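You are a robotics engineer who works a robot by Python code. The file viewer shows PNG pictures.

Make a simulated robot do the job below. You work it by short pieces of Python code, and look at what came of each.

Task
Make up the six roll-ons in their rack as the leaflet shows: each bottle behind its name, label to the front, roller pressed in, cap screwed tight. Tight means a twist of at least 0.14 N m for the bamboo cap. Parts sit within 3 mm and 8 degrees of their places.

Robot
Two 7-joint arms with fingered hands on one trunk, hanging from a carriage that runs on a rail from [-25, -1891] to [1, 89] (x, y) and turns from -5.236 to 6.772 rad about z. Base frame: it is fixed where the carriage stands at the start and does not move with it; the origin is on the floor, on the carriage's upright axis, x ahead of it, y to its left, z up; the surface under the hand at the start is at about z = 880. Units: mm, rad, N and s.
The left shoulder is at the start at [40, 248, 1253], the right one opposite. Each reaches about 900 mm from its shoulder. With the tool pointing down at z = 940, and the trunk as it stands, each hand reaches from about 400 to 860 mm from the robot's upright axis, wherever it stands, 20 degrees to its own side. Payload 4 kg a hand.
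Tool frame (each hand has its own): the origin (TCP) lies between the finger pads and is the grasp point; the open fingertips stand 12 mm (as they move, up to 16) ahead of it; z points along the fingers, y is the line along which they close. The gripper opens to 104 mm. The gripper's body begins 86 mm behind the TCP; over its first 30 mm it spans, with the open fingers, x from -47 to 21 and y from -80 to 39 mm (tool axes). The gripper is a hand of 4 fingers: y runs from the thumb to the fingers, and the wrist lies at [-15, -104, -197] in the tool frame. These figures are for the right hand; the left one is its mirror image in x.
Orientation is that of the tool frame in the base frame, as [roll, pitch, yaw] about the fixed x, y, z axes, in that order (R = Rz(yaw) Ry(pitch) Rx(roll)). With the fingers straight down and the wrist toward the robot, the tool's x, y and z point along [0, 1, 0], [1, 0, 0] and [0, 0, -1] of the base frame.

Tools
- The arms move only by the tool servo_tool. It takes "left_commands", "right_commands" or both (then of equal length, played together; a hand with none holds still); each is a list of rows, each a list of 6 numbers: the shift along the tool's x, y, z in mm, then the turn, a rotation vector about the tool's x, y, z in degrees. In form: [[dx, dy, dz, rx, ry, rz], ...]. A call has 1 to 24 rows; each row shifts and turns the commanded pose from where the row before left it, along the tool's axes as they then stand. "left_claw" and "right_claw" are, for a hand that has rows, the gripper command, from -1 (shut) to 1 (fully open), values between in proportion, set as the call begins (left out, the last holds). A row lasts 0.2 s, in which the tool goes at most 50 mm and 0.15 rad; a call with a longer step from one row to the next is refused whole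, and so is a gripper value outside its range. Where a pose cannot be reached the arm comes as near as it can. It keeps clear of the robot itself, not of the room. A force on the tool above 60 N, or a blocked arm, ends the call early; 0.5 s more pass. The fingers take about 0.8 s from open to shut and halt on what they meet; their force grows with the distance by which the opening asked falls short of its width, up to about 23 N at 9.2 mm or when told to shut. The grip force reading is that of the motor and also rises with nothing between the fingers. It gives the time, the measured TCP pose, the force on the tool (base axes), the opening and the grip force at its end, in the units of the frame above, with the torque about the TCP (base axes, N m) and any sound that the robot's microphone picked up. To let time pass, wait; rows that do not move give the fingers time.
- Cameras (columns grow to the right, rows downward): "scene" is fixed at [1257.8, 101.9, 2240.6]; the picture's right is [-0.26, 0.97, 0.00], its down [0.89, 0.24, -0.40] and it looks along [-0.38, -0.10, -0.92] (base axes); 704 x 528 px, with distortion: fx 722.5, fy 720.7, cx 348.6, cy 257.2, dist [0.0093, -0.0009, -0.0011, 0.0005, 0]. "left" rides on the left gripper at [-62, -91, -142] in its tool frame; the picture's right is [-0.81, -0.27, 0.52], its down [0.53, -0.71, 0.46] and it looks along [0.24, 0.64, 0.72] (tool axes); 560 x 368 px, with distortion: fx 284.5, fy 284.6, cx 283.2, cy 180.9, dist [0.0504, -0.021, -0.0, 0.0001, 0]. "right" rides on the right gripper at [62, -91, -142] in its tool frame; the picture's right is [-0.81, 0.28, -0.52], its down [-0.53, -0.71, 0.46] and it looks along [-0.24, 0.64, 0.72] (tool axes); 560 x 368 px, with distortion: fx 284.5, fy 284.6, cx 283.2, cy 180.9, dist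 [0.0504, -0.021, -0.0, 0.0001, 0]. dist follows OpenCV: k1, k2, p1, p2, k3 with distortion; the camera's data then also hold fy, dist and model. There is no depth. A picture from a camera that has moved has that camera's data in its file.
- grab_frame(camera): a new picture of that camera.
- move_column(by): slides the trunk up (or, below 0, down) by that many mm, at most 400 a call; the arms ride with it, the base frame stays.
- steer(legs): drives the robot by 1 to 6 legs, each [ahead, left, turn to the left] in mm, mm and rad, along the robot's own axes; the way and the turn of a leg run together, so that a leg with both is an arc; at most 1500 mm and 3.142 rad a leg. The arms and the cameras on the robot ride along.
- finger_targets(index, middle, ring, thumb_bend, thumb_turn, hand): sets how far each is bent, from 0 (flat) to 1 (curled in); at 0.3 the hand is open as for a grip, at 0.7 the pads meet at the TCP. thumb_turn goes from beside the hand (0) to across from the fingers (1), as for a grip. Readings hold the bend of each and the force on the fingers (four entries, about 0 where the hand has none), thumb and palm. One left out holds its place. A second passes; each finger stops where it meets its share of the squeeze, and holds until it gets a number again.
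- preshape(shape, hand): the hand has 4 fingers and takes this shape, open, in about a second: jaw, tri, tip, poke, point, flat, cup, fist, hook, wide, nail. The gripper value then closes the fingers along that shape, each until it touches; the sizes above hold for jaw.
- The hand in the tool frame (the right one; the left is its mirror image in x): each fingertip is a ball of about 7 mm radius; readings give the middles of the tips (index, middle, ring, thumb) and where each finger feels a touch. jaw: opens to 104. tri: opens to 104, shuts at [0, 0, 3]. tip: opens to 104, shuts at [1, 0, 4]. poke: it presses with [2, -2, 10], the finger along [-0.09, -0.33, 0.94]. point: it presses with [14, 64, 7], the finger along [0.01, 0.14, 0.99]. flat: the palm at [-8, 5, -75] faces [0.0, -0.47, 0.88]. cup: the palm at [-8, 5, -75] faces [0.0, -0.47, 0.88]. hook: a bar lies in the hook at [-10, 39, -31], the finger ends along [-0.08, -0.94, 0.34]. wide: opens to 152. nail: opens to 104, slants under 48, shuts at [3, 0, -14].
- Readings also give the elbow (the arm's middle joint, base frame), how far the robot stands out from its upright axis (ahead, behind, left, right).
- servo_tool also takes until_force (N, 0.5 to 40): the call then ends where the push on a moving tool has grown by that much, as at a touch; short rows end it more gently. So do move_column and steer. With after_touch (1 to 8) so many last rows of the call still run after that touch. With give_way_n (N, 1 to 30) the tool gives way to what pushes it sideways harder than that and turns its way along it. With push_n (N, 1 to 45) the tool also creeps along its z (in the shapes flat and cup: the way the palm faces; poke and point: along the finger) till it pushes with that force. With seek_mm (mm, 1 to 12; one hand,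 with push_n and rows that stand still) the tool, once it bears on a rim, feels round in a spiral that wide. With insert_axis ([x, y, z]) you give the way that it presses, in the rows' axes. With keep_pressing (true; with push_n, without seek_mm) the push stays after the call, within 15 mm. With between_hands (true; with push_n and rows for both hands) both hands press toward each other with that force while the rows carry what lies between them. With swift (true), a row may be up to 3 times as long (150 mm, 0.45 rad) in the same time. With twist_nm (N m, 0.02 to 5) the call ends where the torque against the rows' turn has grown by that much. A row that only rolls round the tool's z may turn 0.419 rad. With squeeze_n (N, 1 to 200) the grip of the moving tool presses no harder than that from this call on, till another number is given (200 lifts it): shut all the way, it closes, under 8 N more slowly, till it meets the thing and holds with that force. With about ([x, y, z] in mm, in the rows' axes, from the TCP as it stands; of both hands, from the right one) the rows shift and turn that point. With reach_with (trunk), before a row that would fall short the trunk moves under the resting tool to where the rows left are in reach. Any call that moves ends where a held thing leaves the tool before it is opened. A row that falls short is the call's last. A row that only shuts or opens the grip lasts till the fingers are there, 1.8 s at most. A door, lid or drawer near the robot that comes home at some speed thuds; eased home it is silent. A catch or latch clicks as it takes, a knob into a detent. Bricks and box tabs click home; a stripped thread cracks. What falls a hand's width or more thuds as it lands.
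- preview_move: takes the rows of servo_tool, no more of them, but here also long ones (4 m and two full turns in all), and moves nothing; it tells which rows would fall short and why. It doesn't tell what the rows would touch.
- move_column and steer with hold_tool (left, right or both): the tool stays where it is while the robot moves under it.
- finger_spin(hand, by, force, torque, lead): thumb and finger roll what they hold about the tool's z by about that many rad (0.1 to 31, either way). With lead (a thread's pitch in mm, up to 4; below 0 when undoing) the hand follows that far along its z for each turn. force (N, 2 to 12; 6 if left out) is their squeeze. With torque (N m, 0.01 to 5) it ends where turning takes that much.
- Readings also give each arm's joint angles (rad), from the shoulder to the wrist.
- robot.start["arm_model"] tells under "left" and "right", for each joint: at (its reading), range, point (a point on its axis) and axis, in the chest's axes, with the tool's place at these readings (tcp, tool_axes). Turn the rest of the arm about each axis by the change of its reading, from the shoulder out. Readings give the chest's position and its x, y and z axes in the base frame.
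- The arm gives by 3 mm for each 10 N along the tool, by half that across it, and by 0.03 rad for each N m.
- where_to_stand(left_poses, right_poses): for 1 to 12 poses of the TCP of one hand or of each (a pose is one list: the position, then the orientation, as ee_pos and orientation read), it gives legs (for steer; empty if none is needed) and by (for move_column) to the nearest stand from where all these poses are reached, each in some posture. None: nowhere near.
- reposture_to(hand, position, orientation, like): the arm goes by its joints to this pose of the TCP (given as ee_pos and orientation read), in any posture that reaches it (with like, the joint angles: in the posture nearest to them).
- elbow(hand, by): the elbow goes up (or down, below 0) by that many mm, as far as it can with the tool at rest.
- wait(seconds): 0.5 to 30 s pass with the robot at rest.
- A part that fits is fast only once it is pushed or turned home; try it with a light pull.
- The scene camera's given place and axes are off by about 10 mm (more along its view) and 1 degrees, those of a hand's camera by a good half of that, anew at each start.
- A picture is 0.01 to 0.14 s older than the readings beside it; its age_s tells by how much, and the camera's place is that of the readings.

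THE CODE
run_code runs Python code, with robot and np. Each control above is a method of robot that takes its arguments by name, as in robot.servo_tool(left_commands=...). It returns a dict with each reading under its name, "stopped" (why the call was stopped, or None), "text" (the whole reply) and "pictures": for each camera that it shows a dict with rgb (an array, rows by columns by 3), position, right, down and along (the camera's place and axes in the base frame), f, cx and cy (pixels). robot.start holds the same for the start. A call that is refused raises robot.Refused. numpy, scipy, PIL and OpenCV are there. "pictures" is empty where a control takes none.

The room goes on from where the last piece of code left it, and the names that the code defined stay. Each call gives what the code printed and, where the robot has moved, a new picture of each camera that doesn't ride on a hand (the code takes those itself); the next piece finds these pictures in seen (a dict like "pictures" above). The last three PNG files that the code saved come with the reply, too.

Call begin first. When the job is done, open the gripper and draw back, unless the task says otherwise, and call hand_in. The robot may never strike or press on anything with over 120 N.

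Request:
begin()

```text
The code runs in /workdir/runs/start0.
time_s: 0.0
left_ee_pos: [546.0, 91.3, 1185.6]
left_orientation: [3.141, 0.0, 1.57]
left_ft_force: [-0.4, -0.4, -0.1]
left_wrist_torque: [0.01, 0.0, 0.01]
left_gripper_width: 103.6
left_grasp_force: 0.0
left_shape: jaw
left_bend: [0.3, 0.3, 0.3, 0.3, 0.97]
left_finger forces: [0.1, 0.0, 0.0, 0.0, 0.0, 0.2]
left_fingertips: [[-5.8, 58.4, 3.2], [12.0, 59.6, 3.6], [28.4, 59.8, -0.8], [0.7, -59.6, 2.4]]
left_joint angles: [1.136, 0.349, -0.693, 1.895, 0.63, -2.011, 0.846]
left_elbow: [333.1, 341.9, 1142.4]
right_ee_pos: [440.0, -297.9, 1206.2]
right_orientation: [3.142, 0.003, 1.571]
right_ft_force: [0.1, 0.1, -0.1]
right_wrist_torque: [-0.02, 0.0, 0.02]
right_gripper_width: 103.5
right_grasp_force: 0.1
right_shape: jaw
right_bend: [0.3, 0.3, 0.3, 0.3, 0.97]
right_finger forces: [0.1, 0.0, 0.0, 0.0, 0.0, 0.0]
right_fingertips: [[5.6, 57.5, 3.3], [-10.0, 58.8, 3.7], [-27.9, 58.3, -0.7], [-0.1, -58.8, 1.9]]
right_joint angles: [0.894, 1.124, -0.304, 2.288, 1.218, -1.827, 0.794]
right_elbow: [175.6, -536.5, 1184.3]
trunk travel left (down, up): [-375.0, 388.0]
robot x, y, heading: [-2.0, -1.1, -0.002]
stands out: [622.0, 94.0, 416.0, 619.0]
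chest position: [-0.0, -0.9, 1252.7]
chest axes: [[1.0, 0.0, 0.0], [0.0, 1.0, 0.0], [0.0, 0.0, 1.0]]
at 0 s; pictures: scene
```

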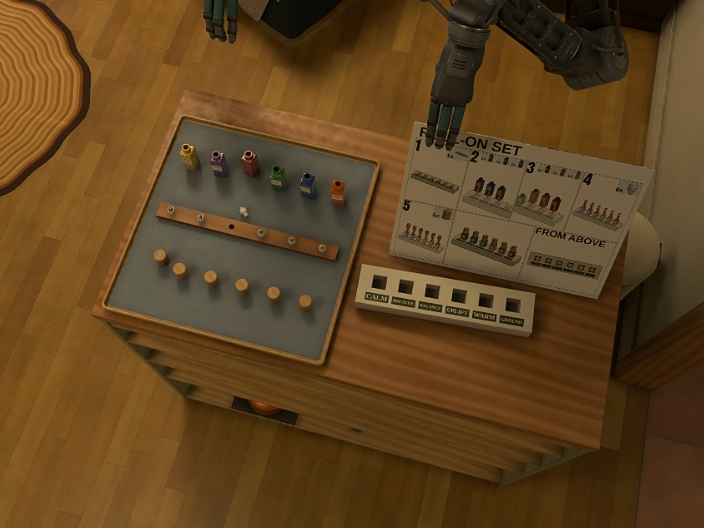

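```python
from PIL import Image
import json
print(robot.start.keys())
print(robot.start['arm_model'])
print(robot.start['pictures'].keys())
p=robot.start['pictures']['scene']
print({k:v for k,v in p.items() if k!='rgb'})
im=Image.fromarray(p['rgb'])
im.crop((380,110,680,350)).resize((1200,960),Image.LANCZOS).save('a.png')
im.crop((90,100,400,380)).resize((1240,1120),Image.LANCZOS).save('b.png')
r=robot.grab_frame(camera='left'); print(r.keys()); 
l=r['pictures']['left']; print({k:v for k,v in l.items() if k!='rgb'})
r=robot.grab_frame(camera='right')
Image.fromarray(np.vstack([l['rgb'],r['pictures']['right']['rgb']])).resize((1120,1472),Image.LANCZOS).save('c.png')
```

```text
dict_keys(['stopped', 'text', 'time_s', 'left_ee_pos', 'left_orientation', 'left_ft_force', 'left_wrist_torque', 'left_gripper_width', 'left_grasp_force', 'left_shape', 'left_bend', 'left_finger forces', 'left_fingertips', 'left_joint angles', 'left_elbow', 'right_ee_pos', 'right_orientation', 'right_ft_force', 'right_wrist_torque', 'right_gripper_width', 'right_grasp_force', 'right_shape', 'right_bend', 'right_finger forces', 'right_fingertips', 'right_joint angles', 'right_elbow', 'trunk travel left (down, up)', 'robot x, y, heading', 'stands out', 'chest position', 'chest axes', 'pictures', 'arm_model'])
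{'left': {'at': [1.13534, 0.34959, -0.69202, 1.8956, 0.62937, -2.0101, 0.84596], 'range': [[-1.15192, 2.96706], [-0.40143, 2.56563], [-2.56563, 2.56563], [0.03491, 2.51327], [-2.86234, 2.86234], [-2.00713, 2.00713], [-3.00197, 3.00197]], 'point': [[40.0, 176.5, 0.0], [40.0, 248.3, 0.0], [122.9, 281.6, -38.6], [332.5, 340.9, -109.9], [387.6, 268.8, -36.7], [441.1, 106.9, 130.8], [474.2, 106.9, 86.8]], 'axis': [[0.0, -1.0, 0.0], [0.4218, 0.0, 0.9067], [-0.8519, -0.3424, 0.3963], [-0.0301, -0.7234, -0.6898], [-0.2237, 0.6775, -0.7007], [-0.5978, -0.6632, -0.4504], [-0.6016, -0.0002, 0.7988]], 'slides': [False, False, False, False, False, False, False], 'tcp': [545.5, 91.9, -66.5], 'tool_axes': [[-0.0003, 1.0, 0.0], [1.0, 0.0003, -0.0002], [-0.0002, 0.0, -1.0]]}, 'right': {'at': [0.89308, 1.12469, -0.30456, 2.28882, 1.21789, -1.82719, 0.79447], 'range': [[-1.15192, 2.96706], [-0.40143, 2.56563], [-2.56563, 2.56563], [0.03491, 2.51327], [-2.86234, 2.86234], [-2.00713, 2.00713], [-3.00197, 3.00197]], 'point': [[40.0, -176.5, 0.0], [40.0, -248.3, 0.0], [72.7, -336.1, -26.3], [173.9, -537.0, -70.1], [241.7, -477.6, 3.8], [334.5, -312.4, 149.6], [367.6, -312.4, 105.7]], 'axis': [[0.0, -1.0, 0.0], [-0.627, 0.0, -0.779], [0.3361, -0.9022, -0.2705], [-0.4824, -0.4116, 0.7732], [0.3881, 0.6909, 0.6099], [0.5701, -0.7, 0.4302], [0.602, -0.0005, -0.7985]], 'slides': [False, False, False, False, False, False, False], 'tcp': [439.0, -297.6, -47.6], 'tool_axes': [[-0.0004, 1.0, -0.0009], [1.0, 0.0004, 0.0003], [0.0003, -0.0009, -1.0]]}}
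dict_keys(['scene', 'right', 'left'])
{'position': array([1257.8,  101.9, 2240.6]), 'right': array([-0.2605,  0.9655,  0.    ]), 'down': array([ 0.8861,  0.239 , -0.3971]), 'along': array([-0.3834, -0.1034, -0.9178]), 'f': 722.5, 'cx': 348.6, 'cy': 257.2, 'fy': 720.7, 'dist': array([ 0.0093, -0.0009, -0.0011,  0.0005,  0.    ]), 'model': 'radial', 'age_s': 0.025}
dict_keys(['stopped', 'text', 'taken', 'pictures'])
{'position': array([ 455.4,   29.5, 1327.6]), 'right': array([-0.2755, -0.8098, -0.5179]), 'down': array([-0.7129,  0.5336, -0.455 ]), 'along': array([ 0.6448,  0.2438, -0.7243]), 'f': 284.5, 'cx': 283.2, 'cy': 180.9, 'fy': 284.6, 'dist': array([ 0.0504, -0.021 , -0.    ,  0.0001,  0.    ]), 'model': 'radial', 'age_s': 0.037}
at 0 s; pictures: a.png, b.png, c.png
```

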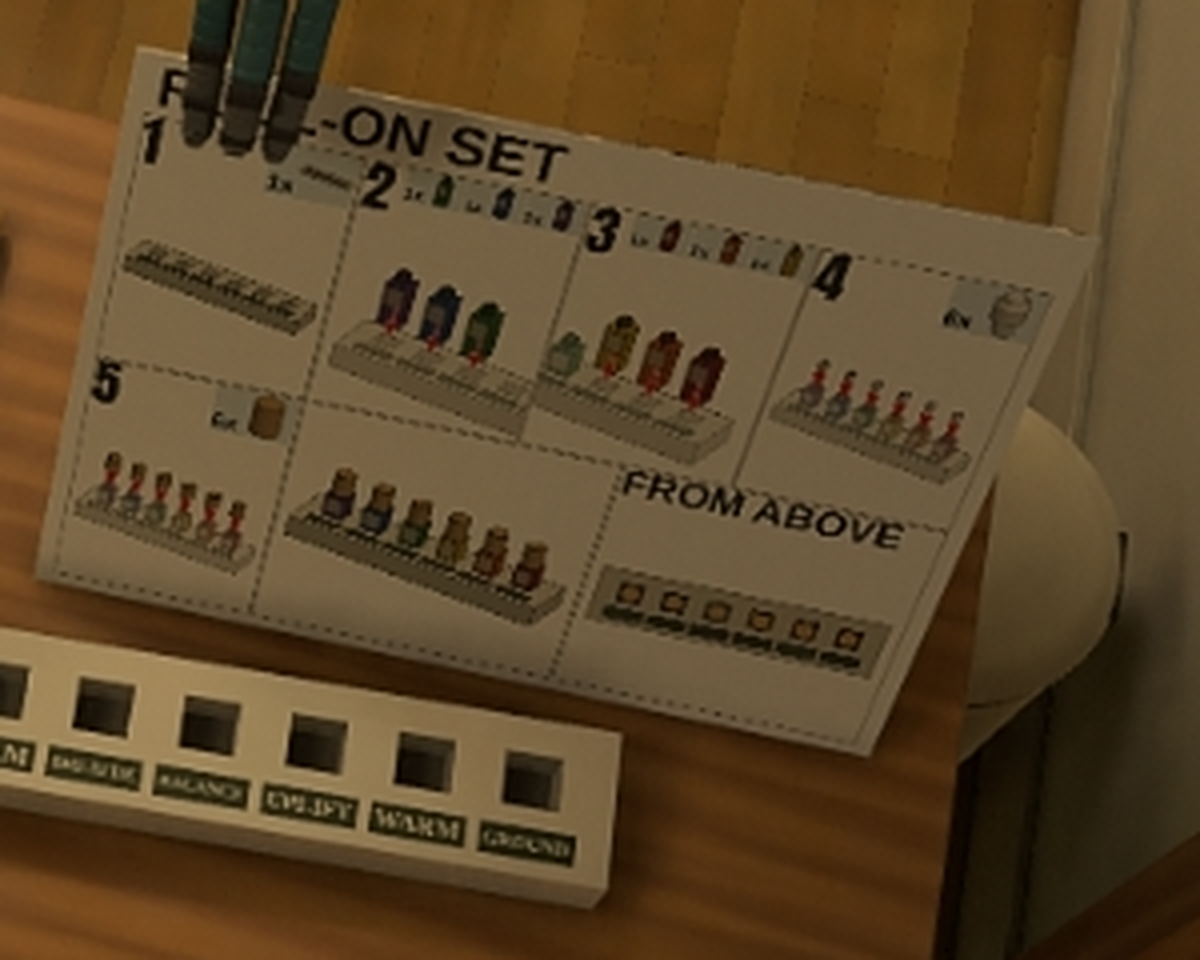

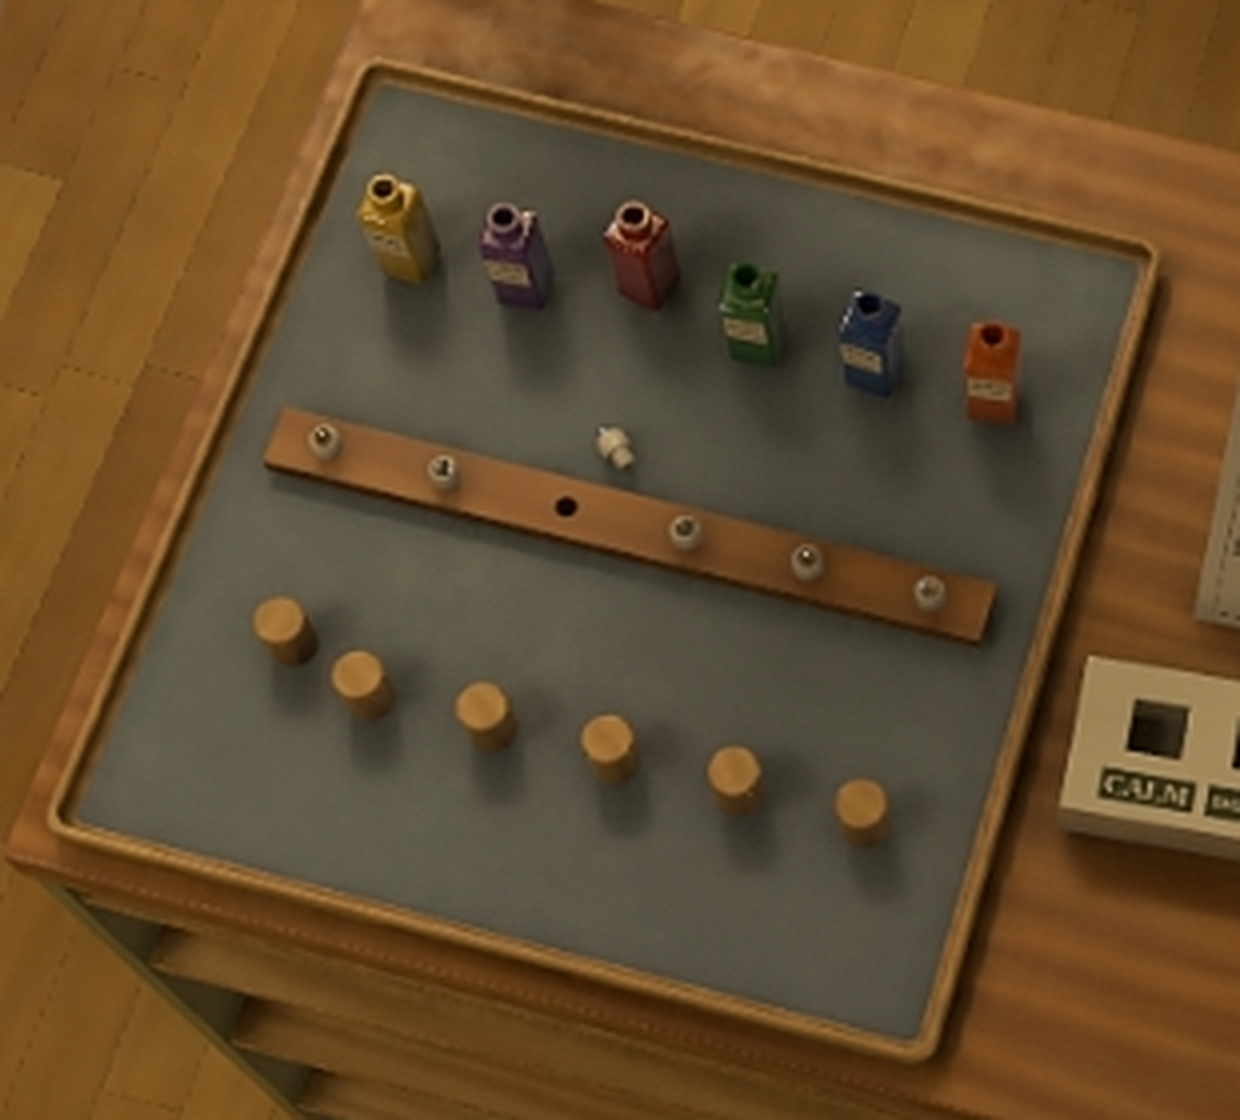

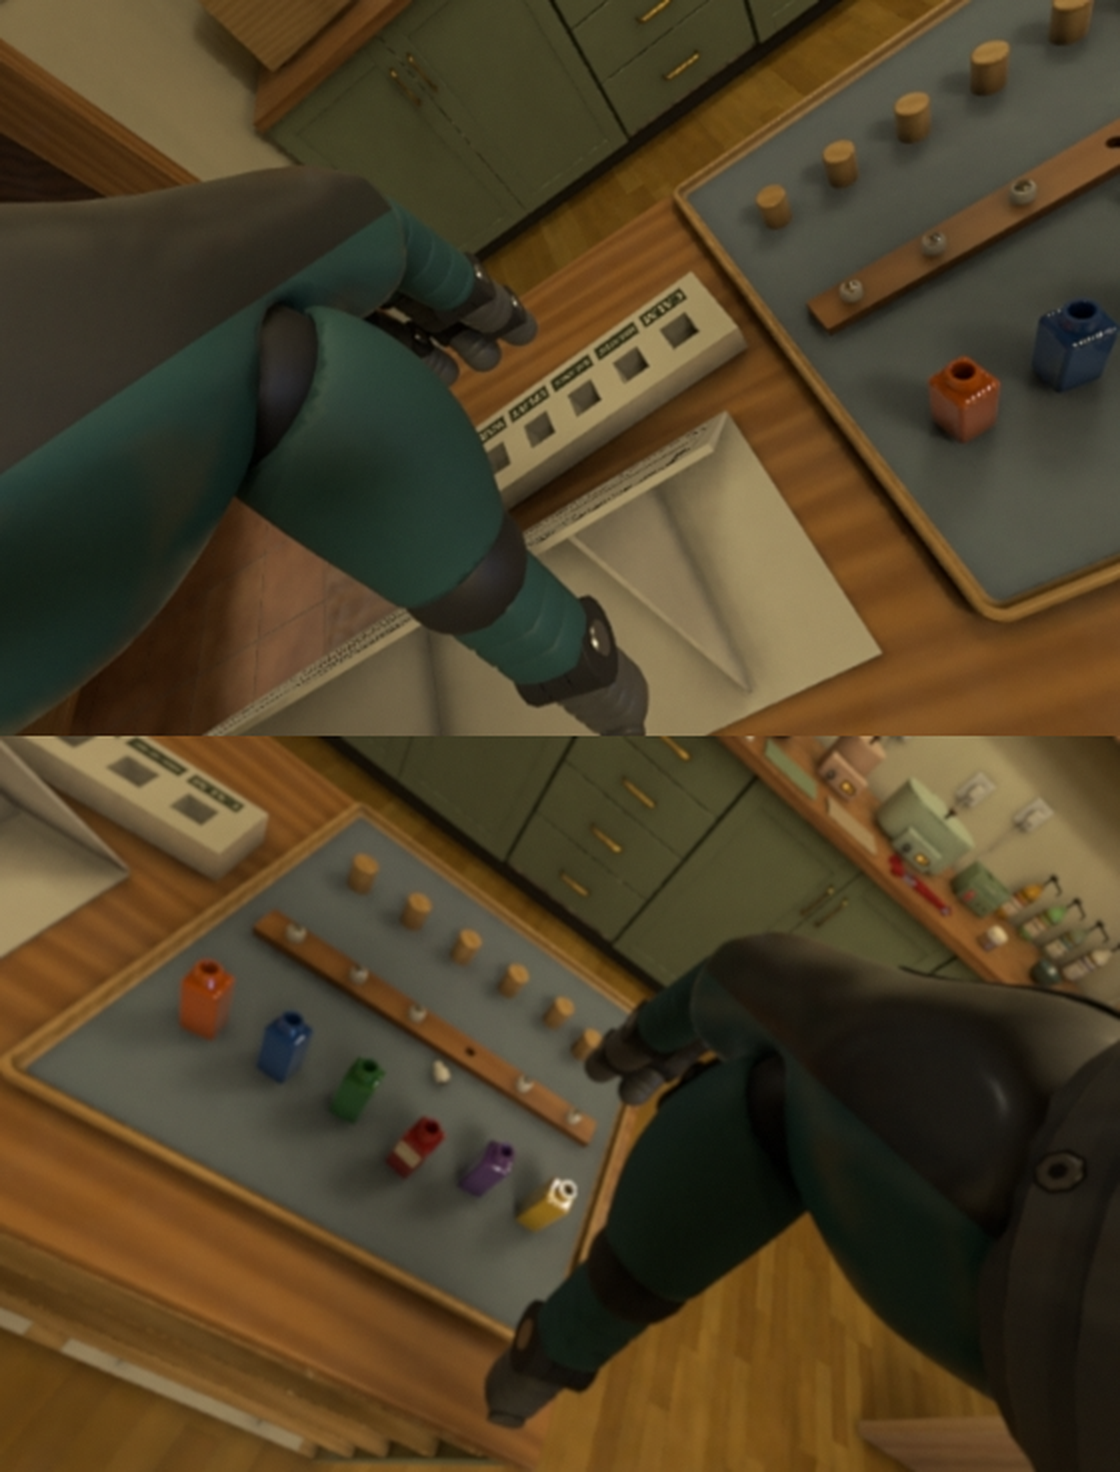

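```python
import cv2, time
from scipy.spatial.transform import Rotation as Rot
np.set_printoptions(precision=2,suppress=True,linewidth=160)
def Kof(p): return np.array([[p['f'],0,p['cx']],[0,p.get('fy',p['f']),p['cy']],[0,0,1.]])
def Rof(p):
    M=np.array([p['right'],p['down'],p['along']]).T
    u,s,vt=np.linalg.svd(M); return u@vt
def ray(p,uv):
    n=cv2.undistortPoints(np.array([[uv]],float),Kof(p),np.array(p['dist'],float))[0,0]
    d=Rof(p)@np.array([n[0],n[1],1]); return np.array(p['position'],float),d/np.linalg.norm(d)
def onz(p,uv,z):
    o,d=ray(p,uv); return o+d*(z-o[2])/d[2]
def proj(p,P):
    P=np.atleast_2d(np.array(P,float)); c=(P-p['position'])@Rof(p)
    uv,_=cv2.projectPoints(c,np.zeros(3),np.zeros(3),Kof(p),np.array(p['dist'],float)); return uv[:,0]
def tri(obs):
    A=np.zeros((3,3));b=np.zeros(3)
    rs=[ray(p,uv) for p,uv in obs]
    for o,d in rs:
        M=np.eye(3)-np.outer(d,d);A+=M;b+=M@o
    X=np.linalg.solve(A,b)
    return X,[float(np.linalg.norm(np.cross(X-o,d))) for o,d in rs]
S0=p; L0=l; R0=r['pictures']['right']
def cb(u,v): return (90+u/4-.375,100+v/4-.375)
def ca(u,v): return (380+u/4-.375,110+v/4-.375)
def cl(u,v): return (u/2-.25,v/2-.25)
def cr(u,v): return (u/2-.25,(v-736)/2-.25)
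print('orange top',tri([(S0,cb(992,335)),(L0,cl(962,371)),(R0,cr(209,968))]))
print('blue top',tri([(S0,cb(868,304)),(L0,cl(1082,312)),(R0,cr(292,1018))]))
print('green',tri([(S0,cb(746,276)),(R0,cr(370,1066))]))
print('red',tri([(S0,cb(632,215)),(R0,cr(432,1127))]))
print('purple',tri([(S0,cb(504,217)),(R0,cr(505,1151))]))
print('yellow',tri([(S0,cb(384,188)),(R0,cr(566,1188))]))
print('cap6',tri([(S0,cb(861,803)),(L0,cl(772,195)),(R0,cr(364,863))]))
print('roller6',tri([(S0,cb(930,590)),(L0,cl(850,288)),(R0,cr(297,930))]))
print('hole',tri([(S0,cb(566,506)),(L0,cl(1114,143)),(R0,cr(471,1051))]))
print('CALM',tri([(S0,cb(1157,729)),(L0,cl(679,329)),(R0,cr(194,809))]))
for n,uv in dict(h2=(104,706),h3=(210,725),h4=(316,743),h5=(424,762),h6=(532,781)).items(): print(n,onz(S0,ca(*uv),910))
print('leaf bottom',onz(S0,ca(35,577),880),onz(S0,ca(868,757),880))
print('leaf top', tri([(S0,ca(137,47)),(L0,cl(713,453))]))
for z in (1000,1050,1080,1100): print(onz(S0,ca(137,47),z),onz(S0,ca(1098,238),z))
print('leaf base',onz(L0,cl(882,652),880),onz(L0,cl(727,412),880))
for uv in [(185,91),(93,315),(600,447),(630,215)]: print(onz(S0,uv,880))
```

```text
orange top (array([592.57, -85.42, 985.96]), [17.19514554699889, 20.35123622062687, 4.047640055525168])
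blue top (array([ 592.16, -146.86,  984.89]), [19.951335253354472, 20.258599601885305, 0.3799185208070278])
green (array([ 587.88, -217.27,  995.47]), [9.944578940300056, 9.94457894030005])
red (array([ 571.03, -278.63,  996.81]), [13.246888203076125, 13.246888203076187])
purple (array([ 588.76, -338.24,  992.88]), [15.837506605861963, 15.837506605861982])
yellow (array([ 590.27, -399.46,  991.33]), [18.54636202113453, 18.546362021134726])
cap6 (array([826.43, -86.29, 940.41]), [15.485943323039557, 16.556107981290392, 4.277340827345025])
roller6 (array([709.44, -85.64, 933.45]), [16.37604576259147, 19.74480696740074, 4.382969464825527])
hole (array([ 711.08, -272.17,  920.35]), [22.580140009578326, 19.57426811269679, 3.359272555491423])
CALM (array([753.39,  37.21, 943.22]), [11.79416918718713, 18.3902965127415, 8.12136966991125])
h2 [732.84  76.78 910.  ]
h3 [729.04 129.39 910.  ]
h4 [724.76 181.58 910.  ]
h5 [720.76 234.52 910.  ]
h6 [716.79 287.14 910.  ]
leaf bottom [660.92  25.58 880.  ] [648.37 450.97 880.  ]
leaf top (array([ 531.81,   36.82, 1177.45]), [12.442834992596234, 12.442834992596236])
[ 413.54   11.71 1000.  ] [ 400.14  493.83 1000.  ]
[ 447.57   15.34 1050.  ] [ 434.71  478.03 1050.  ]
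[ 467.98   17.52 1080.  ] [ 455.45  468.56 1080.  ]
[ 481.59   18.98 1100.  ] [ 469.27  462.24 1100.  ]
leaf base [506.33  55.18 880.  ] [704.39  60.69 880.  ]
[ 387.69 -518.58  880.  ]
[ 942.38 -507.9   880.  ]
[937.49 494.32 880.  ]
[442.24 494.11 880.  ]
at 0 s; pictures: none, as the robot has not moved
```

```python
import pickle
ST=dict(robot.start)
def upd(r):
    for k,v in r.items():
        if k!='pictures': ST[k]=v
    return r
def pose(h):
    return np.array(ST[h+'_ee_pos'],float),Rot.from_euler('xyz',ST[h+'_orientation']).as_matrix()
RD=np.array([[0,1,0],[1,0,0],[0,0,-1.]]).T
def Rz(d): return Rot.from_euler('z',d,degrees=True).as_matrix()
def Ry(d): return Rot.from_euler('y',d,degrees=True).as_matrix()
def Rx(d): return Rot.from_euler('x',d,degrees=True).as_matrix()
def rows_between(p0,R0_,p1,R1,step=40,rstep=7.5,nmin=1):
    rv=Rot.from_matrix(R0_.T@R1).as_rotvec()
    n=int(max(nmin,np.ceil(np.linalg.norm(p1-p0)/step),np.ceil(np.degrees(np.linalg.norm(rv))/rstep)))
    rows=[];R=R0_.copy()
    for i in range(n):
        d=R.T@((p1-p0)/n); rows.append([float(x) for x in list(d)+list(np.degrees(rv/n))])
        R=R@Rot.from_rotvec(rv/n).as_matrix()
    return rows
def servo(h,rows,claw=None,**kw):
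    a={h+'_commands':rows}
    if claw is not None: a[h+'_claw']=float(claw)
    return upd(robot.servo_tool(**a,**kw))
def brief(h):
    p,R=pose(h)
    print(h,'p',p,'rpy',np.array(ST[h+'_orientation']).round(3).tolist(),'F',ST[h+'_ft_force'],'T',ST[h+'_wrist_torque'],'w',ST[h+'_gripper_width'],'g',ST[h+'_grasp_force'],'elb',ST[h+'_elbow'],'stop',ST.get('stopped'))
def goto(h,p=None,R=None,step=40,rstep=7.5,claw=None,**kw):
    p0,R0_=pose(h)
    p=p0 if p is None else np.array(p,float); R=R0_ if R is None else R
    rows=rows_between(p0,R0_,p,R,step,rstep)
    for i in range(0,len(rows),24):
        r=servo(h,rows[i:i+24],claw,**kw)
        if r['stopped']: print('STOP',r['stopped']); break
    return r
def preview(h,p,R):
    p0,R0_=pose(h); rows=rows_between(p0,R0_,np.array(p,float),R,60,15)
    return robot.preview_move(**{h+'_commands':rows})
SHOTS=[]
def shot(c):
    r=robot.grab_frame(camera=c); p=dict(r['pictures'][c]); p['cam']=c
    if c!='scene': p['tp'],p['tR']=pose(c)
    p['id']=len(SHOTS); SHOTS.append(p); return p
def bright(a,g=1.0): return np.clip(a.astype(float)*g,0,255).astype(np.uint8)
def save(ps,name='a.png',s=2,g=1.3,cols=1):
    if isinstance(ps,dict): ps=[ps]
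    ims=[cv2.resize(bright(p['rgb'],g),None,fx=s,fy=s,interpolation=cv2.INTER_CUBIC) for p in ps]
    while len(ims)%cols: ims.append(np.zeros_like(ims[0]))
    Image.fromarray(np.vstack([np.hstack(ims[i:i+cols]) for i in range(0,len(ims),cols)])).save(name)
for c in ('left','right','scene'): shot(c)
r=upd(robot.move_column(by=100)); print(r['text'])
a=shot('left');b=shot('right');s=shot('scene')
save([a,b])
print(preview('left',[750,300,960],RD))
```

```text
time_s: 1.8
left_ee_pos: [545.3, 92.4, 1284.5]
left_orientation: [3.141, 0.0, 1.57]
left_ft_force: [0.5, 0.6, -0.5]
left_wrist_torque: [0.03, 0.02, 0.03]
left_gripper_width: 103.6
left_grasp_force: 0.0
left_shape: jaw
left_bend: [0.3, 0.3, 0.3, 0.3, 0.97]
left_finger forces: [0.1, 0.1, 0.0, 0.0, 0.1, 0.0]
left_fingertips: [[-5.8, 58.4, 3.2], [12.0, 59.6, 3.6], [28.4, 59.8, -0.8], [0.7, -59.6, 2.4]]
left_joint angles: [1.131, 0.351, -0.693, 1.897, 0.627, -2.009, 0.846]
left_elbow: [334.0, 345.4, 1244.3]
right_ee_pos: [439.1, -297.8, 1305.1]
right_orientation: [3.142, 0.003, 1.571]
right_ft_force: [0.5, 0.7, 0.3]
right_wrist_torque: [0.03, 0.02, -0.02]
right_gripper_width: 103.5
right_grasp_force: 0.0
right_shape: jaw
right_bend: [0.3, 0.3, 0.3, 0.3, 0.97]
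right_finger forces: [0.1, 0.1, 0.0, 0.0, 0.0, 0.0]
right_fingertips: [[5.6, 57.5, 3.3], [-10.0, 58.8, 3.7], [-27.9, 58.3, -0.7], [-0.1, -58.8, 1.9]]
right_joint angles: [0.887, 1.122, -0.3, 2.29, 1.213, -1.829, 0.794]
right_elbow: [173.7, -536.0, 1282.4]
trunk travel left (down, up): [-475.0, 288.0]
robot x, y, heading: [-2.0, -1.1, -0.002]
stands out: [621.0, 94.0, 416.0, 619.0]
chest position: [0.0, 0.8, 1355.4]
chest axes: [[1.0, 0.0, 0.0], [0.0, 1.0, 0.0], [0.0, 0.0, 1.0]]
{'stopped': None, 'text': 'every row is in reach\nleft fingertips at the last pose, as now bent (base frame): [[808.0, 294.0, 959.0], [809.0, 311.0, 958.0], [810.0, 328.0, 962.0], [691.0, 300.0, 960.0]]', 'every row is in reach': '', 'left fingertips at the last pose, as now bent (base frame)': [[808.0, 294.0, 959.0], [809.0, 311.0, 958.0], [810.0, 328.0, 962.0], [691.0, 300.0, 960.0]], 'pictures': {}}
at 2 s; pictures: scene, a.png
```

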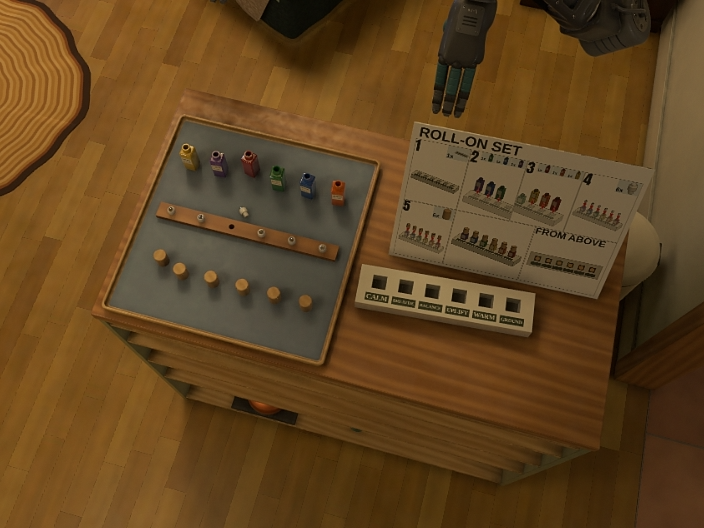

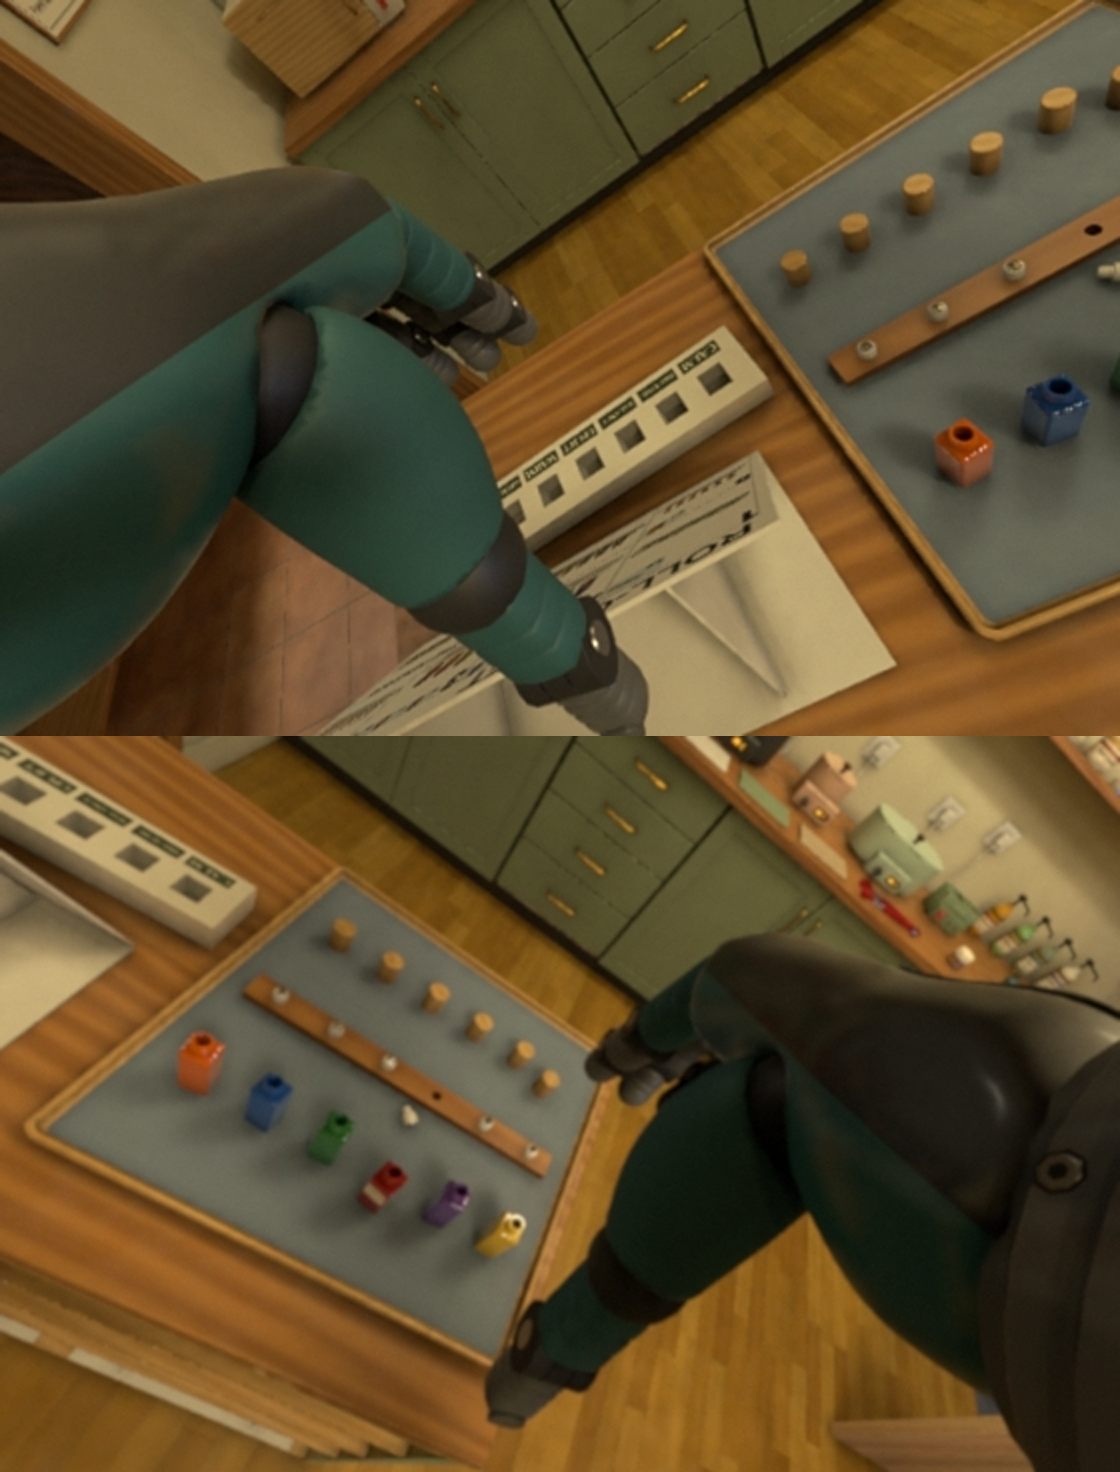

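```python
print('leaf top', tri([(L0,cl(713,453)),(a,cl(750,527))]))
print('leaf top', tri([(s,ca(137,47)),(a,cl(750,527))]))
print('leaf foot', tri([(L0,cl(727,412)),(a,cl(759,451)),(R0,cr(129,875)),(b,cr(133,946))]))
print('orange', tri([(L0,cl(962,371)),(a,cl(962,433)),(R0,cr(209,968)),(b,cr(203,1042))]))
print('CALM', tri([(L0,cl(679,329)),(a,cl(715,378)),(R0,cr(194,809)),(b,cr(190,888))]))
r=upd(robot.preshape(shape='tip',hand='right'));print(r['text'])
r=upd(robot.preshape(shape='tip',hand='left'))
out=[]
for P,R in [([560,-330,1150],RD),([600,-330,1120],Rz(-30)@RD),([620,-330,1120],Ry(20)@Rz(-30)@RD),([620,-330,1120],Rz(30)@Ry(15)@RD)]:
    pv=preview('right',P,R)['text'].split('\n')[0]; print(pv)
    if 'every' in pv:
        goto('right',P,R); brief('right'); out.append(shot('right'))
save(out,cols=2,s=1.5)
```

```text
leaf top (array([ 556.34,   62.8 , 1125.93]), [6.870497891199399, 6.870497891199419])
leaf top (array([ 538.25,   43.11, 1189.76]), [18.10479585408313, 18.104795854083143])
leaf foot (array([714.36,  61.21, 860.95]), [0.9607152029653383, 3.2215641613783608, 1.9633454769972682, 1.9415781543496884])
orange (array([612.08, -75.06, 950.09]), [1.1379879444989742, 3.533499170361373, 2.7873079455144305, 1.7866528964140362])
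CALM (array([791.83,  58.22, 897.52]), [2.872679571074653, 2.585503639056219, 1.1486288118606567, 0.9292438051991546])
time_s: 2.7
left_ee_pos: [545.8, 92.7, 1287.0]
left_orientation: [3.141, 0.0, 1.57]
left_ft_force: [1.0, 0.6, -0.1]
left_wrist_torque: [-0.03, -0.02, -0.01]
left_gripper_width: 103.6
left_grasp_force: 0.0
left_shape: jaw
left_bend: [0.3, 0.3, 0.3, 0.3, 0.97]
left_finger forces: [0.0, 0.0, 0.1, 0.1, 0.1, 0.0]
left_fingertips: [[-5.8, 58.4, 3.2], [12.0, 59.6, 3.6], [28.4, 59.8, -0.8], [0.7, -59.6, 2.4]]
left_joint angles: [1.133, 0.349, -0.693, 1.895, 0.628, -2.009, 0.846]
left_elbow: [334.0, 345.4, 1244.3]
right_ee_pos: [439.2, -297.8, 1305.5]
right_orientation: [3.142, 0.003, 1.571]
right_ft_force: [0.7, -0.1, -0.1]
right_wrist_torque: [-0.01, 0.01, 0.0]
right_gripper_width: 103.1
right_grasp_force: 0.1
right_shape: tip
right_bend: [0.31, 0.9, 0.92, 0.3, 0.97]
right_finger forces: [0.0, 0.1, 0.1, 0.0, 0.0, 0.0]
right_fingertips: [[0.1, 57.7, 3.2], [-9.3, -3.3, -43.5], [-24.5, -6.4, -50.5], [-0.1, -58.8, 1.9]]
right_joint angles: [0.887, 1.121, -0.3, 2.29, 1.213, -1.829, 0.794]
right_elbow: [176.2, -536.5, 1281.6]
trunk travel left (down, up): [-475.0, 288.0]
robot x, y, heading: [-2.0, -1.1, -0.002]
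stands out: [622.0, 94.0, 416.0, 619.0]
chest position: [0.0, 0.8, 1355.4]
chest axes: [[1.0, 0.0, 0.0], [0.0, 1.0, 0.0], [0.0, 0.0, 1.0]]
every row is in reach
right p [ 558.3 -327.4 1148.1] rpy [3.142, 0.001, 1.573] F [0.0, -0.3, 0.0] T [-0.06, 0.01, 0.01] w 103.9 g 0.2 elb [175.2, -520.7, 1231.8] stop None
every row is in reach
right p [ 601.9 -332.5 1121.7] rpy [-3.14, 0.0, 1.043] F [-0.2, 0.1, 0.2] T [-0.01, -0.01, 0.0] w 103.9 g 0.1 elb [226.5, -473.2, 1205.8] stop None
every row is in reach
right p [ 620.  -330.3 1121.1] rpy [-2.837, 0.17, 1.075] F [-0.4, -0.6, 0.4] T [0.03, 0.02, 0.01] w 103.9 g 0.0 elb [287.6, -424.0, 1229.7] stop None
every row is in reach
right p [ 620.9 -329.6 1119.2] rpy [-2.886, 0.0, 2.1] F [0.0, -0.5, 0.1] T [0.04, 0.03, -0.01] w 103.9 g 0.2 elb [261.7, -453.6, 1232.1] stop None
at 10 s; pictures: scene, a.png
```

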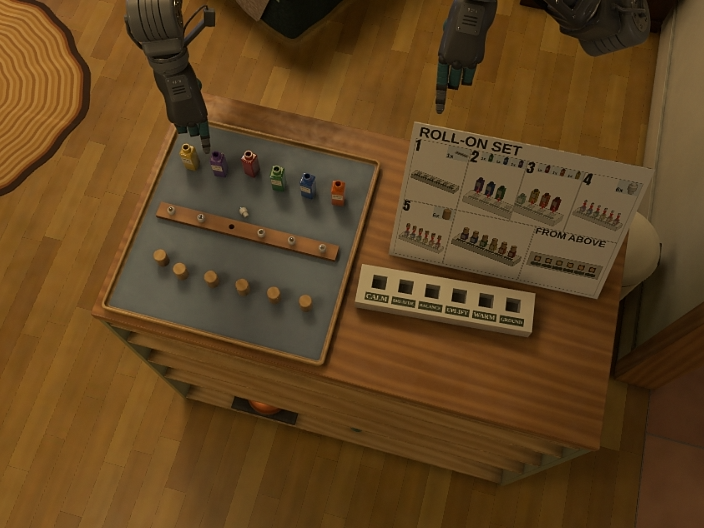

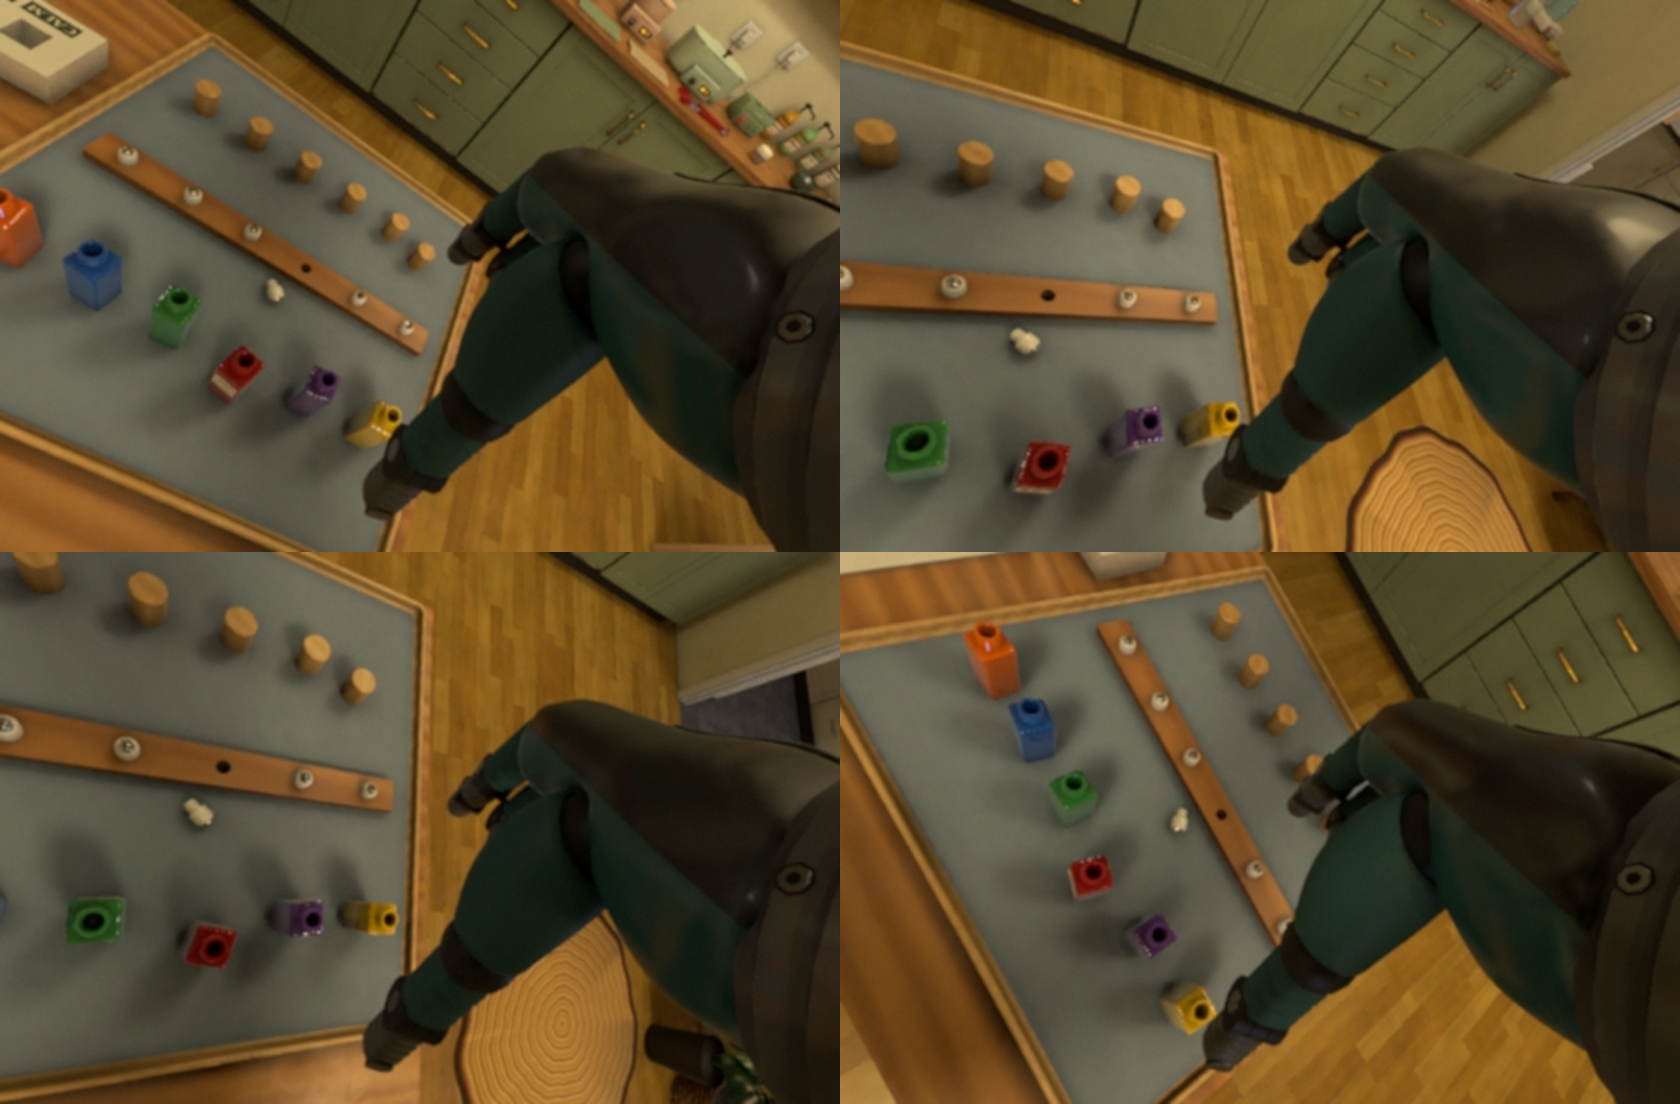

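```python
out=[]
for P,R in [([680,-300,1090],Rz(60)@RD),([720,-200,1080],Rz(45)@Ry(20)@RD),([760,-180,1080],Rz(10)@Ry(10)@RD),([700,-230,1050],Rz(0)@Ry(-15)@RD),([620,-250,1050],Rz(-10)@Ry(-25)@Rx(10)@RD),([520,-300,1060],Rz(-10)@Ry(-10)@Rx(-15)@RD)]:
    pv=preview('right',P,R)['text'].split('\n')[0]; print(pv)
    if 'every' in pv:
        goto('right',P,R); brief('right'); print(ST['chest position']); upd(robot.wait(seconds=0.5)); brief('right'); out.append(shot('right'))
save(out,cols=2,s=1.5)
```

```text
every row is in reach
right p [ 678.7 -298.7 1090.6] rpy [-3.135, 0.001, 2.614] F [-0.4, -0.7, 0.6] T [0.0, -0.01, 0.0] w 103.9 g 0.1 elb [293.6, -406.8, 1223.9] stop None
[-0.2, 0.8, 1353.5]
right p [ 678.4 -298.8 1090.3] rpy [-3.134, 0.001, 2.611] F [-0.4, -0.6, 0.5] T [0.01, 0.01, 0.0] w 103.9 g 0.0 elb [295.6, -408.2, 1226.2] stop None
every row is in reach
right p [ 721.6 -201.9 1079.5] rpy [-2.795, -0.005, 2.358] F [-0.1, 0.1, 0.1] T [-0.01, -0.01, -0.01] w 103.9 g 0.2 elb [356.1, -275.2, 1295.9] stop None
[-0.4, 0.6, 1353.5]
right p [ 721.3 -201.  1079.8] rpy [-2.795, -0.005, 2.358] F [-0.4, 0.2, 0.1] T [0.03, 0.01, -0.01] w 103.9 g 0.1 elb [357.7, -275.8, 1295.9] stop None
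every row is in reach
right p [ 759.9 -179.7 1080.9] rpy [-2.967, 0.001, 1.744] F [0.2, -0.4, -0.1] T [-0.01, 0.01, 0.02] w 103.9 g 0.0 elb [350.6, -288.8, 1267.9] stop None
[-0.1, 0.9, 1353.5]
right p [ 759.8 -179.9 1081.2] rpy [-2.967, 0.001, 1.746] F [0.6, 0.2, 0.1] T [0.0, 0.0, 0.04] w 103.9 g 0.1 elb [350.6, -288.8, 1267.9] stop None
every row is in reach
right p [ 699.9 -230.  1049.2] rpy [2.881, 0.003, 1.573] F [-0.6, 0.3, 0.1] T [-0.03, 0.05, 0.01] w 103.9 g 0.1 elb [246.3, -428.9, 1174.7] stop None
[-0.7, 0.0, 1352.9]
right p [ 700.8 -230.3 1048.6] rpy [2.881, 0.005, 1.573] F [0.2, -0.6, 0.4] T [0.03, 0.0, 0.01] w 103.9 g 0.0 elb [246.3, -428.9, 1174.7] stop None
every row is in reach
right p [ 617.9 -251.4 1048.7] rpy [2.699, -0.162, 1.469] F [0.3, -1.0, 0.9] T [-0.01, -0.02, 0.03] w 103.9 g 0.1 elb [157.2, -484.3, 1156.9] stop None
[0.7, 1.4, 1352.0]
right p [ 618.  -251.5 1048.6] rpy [2.699, -0.16, 1.469] F [-0.2, 0.2, -0.1] T [0.01, -0.03, 0.01] w 103.9 g 0.1 elb [155.7, -486.3, 1161.9] stop None
every row is in reach
right p [ 520.3 -298.6 1059.3] rpy [2.962, 0.26, 1.345] F [0.8, -0.4, 0.8] T [0.02, 0.01, 0.0] w 103.9 g 0.1 elb [160.5, -505.3, 1189.7] stop None
[0.8, -0.7, 1352.2]
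right p [ 519.9 -298.8 1059.2] rpy [2.964, 0.261, 1.345] F [0.1, 0.7, 0.4] T [0.01, 0.01, 0.04] w 103.9 g 0.0 elb [160.5, -505.3, 1189.7] stop None
at 21 s; pictures: scene, a.png
```

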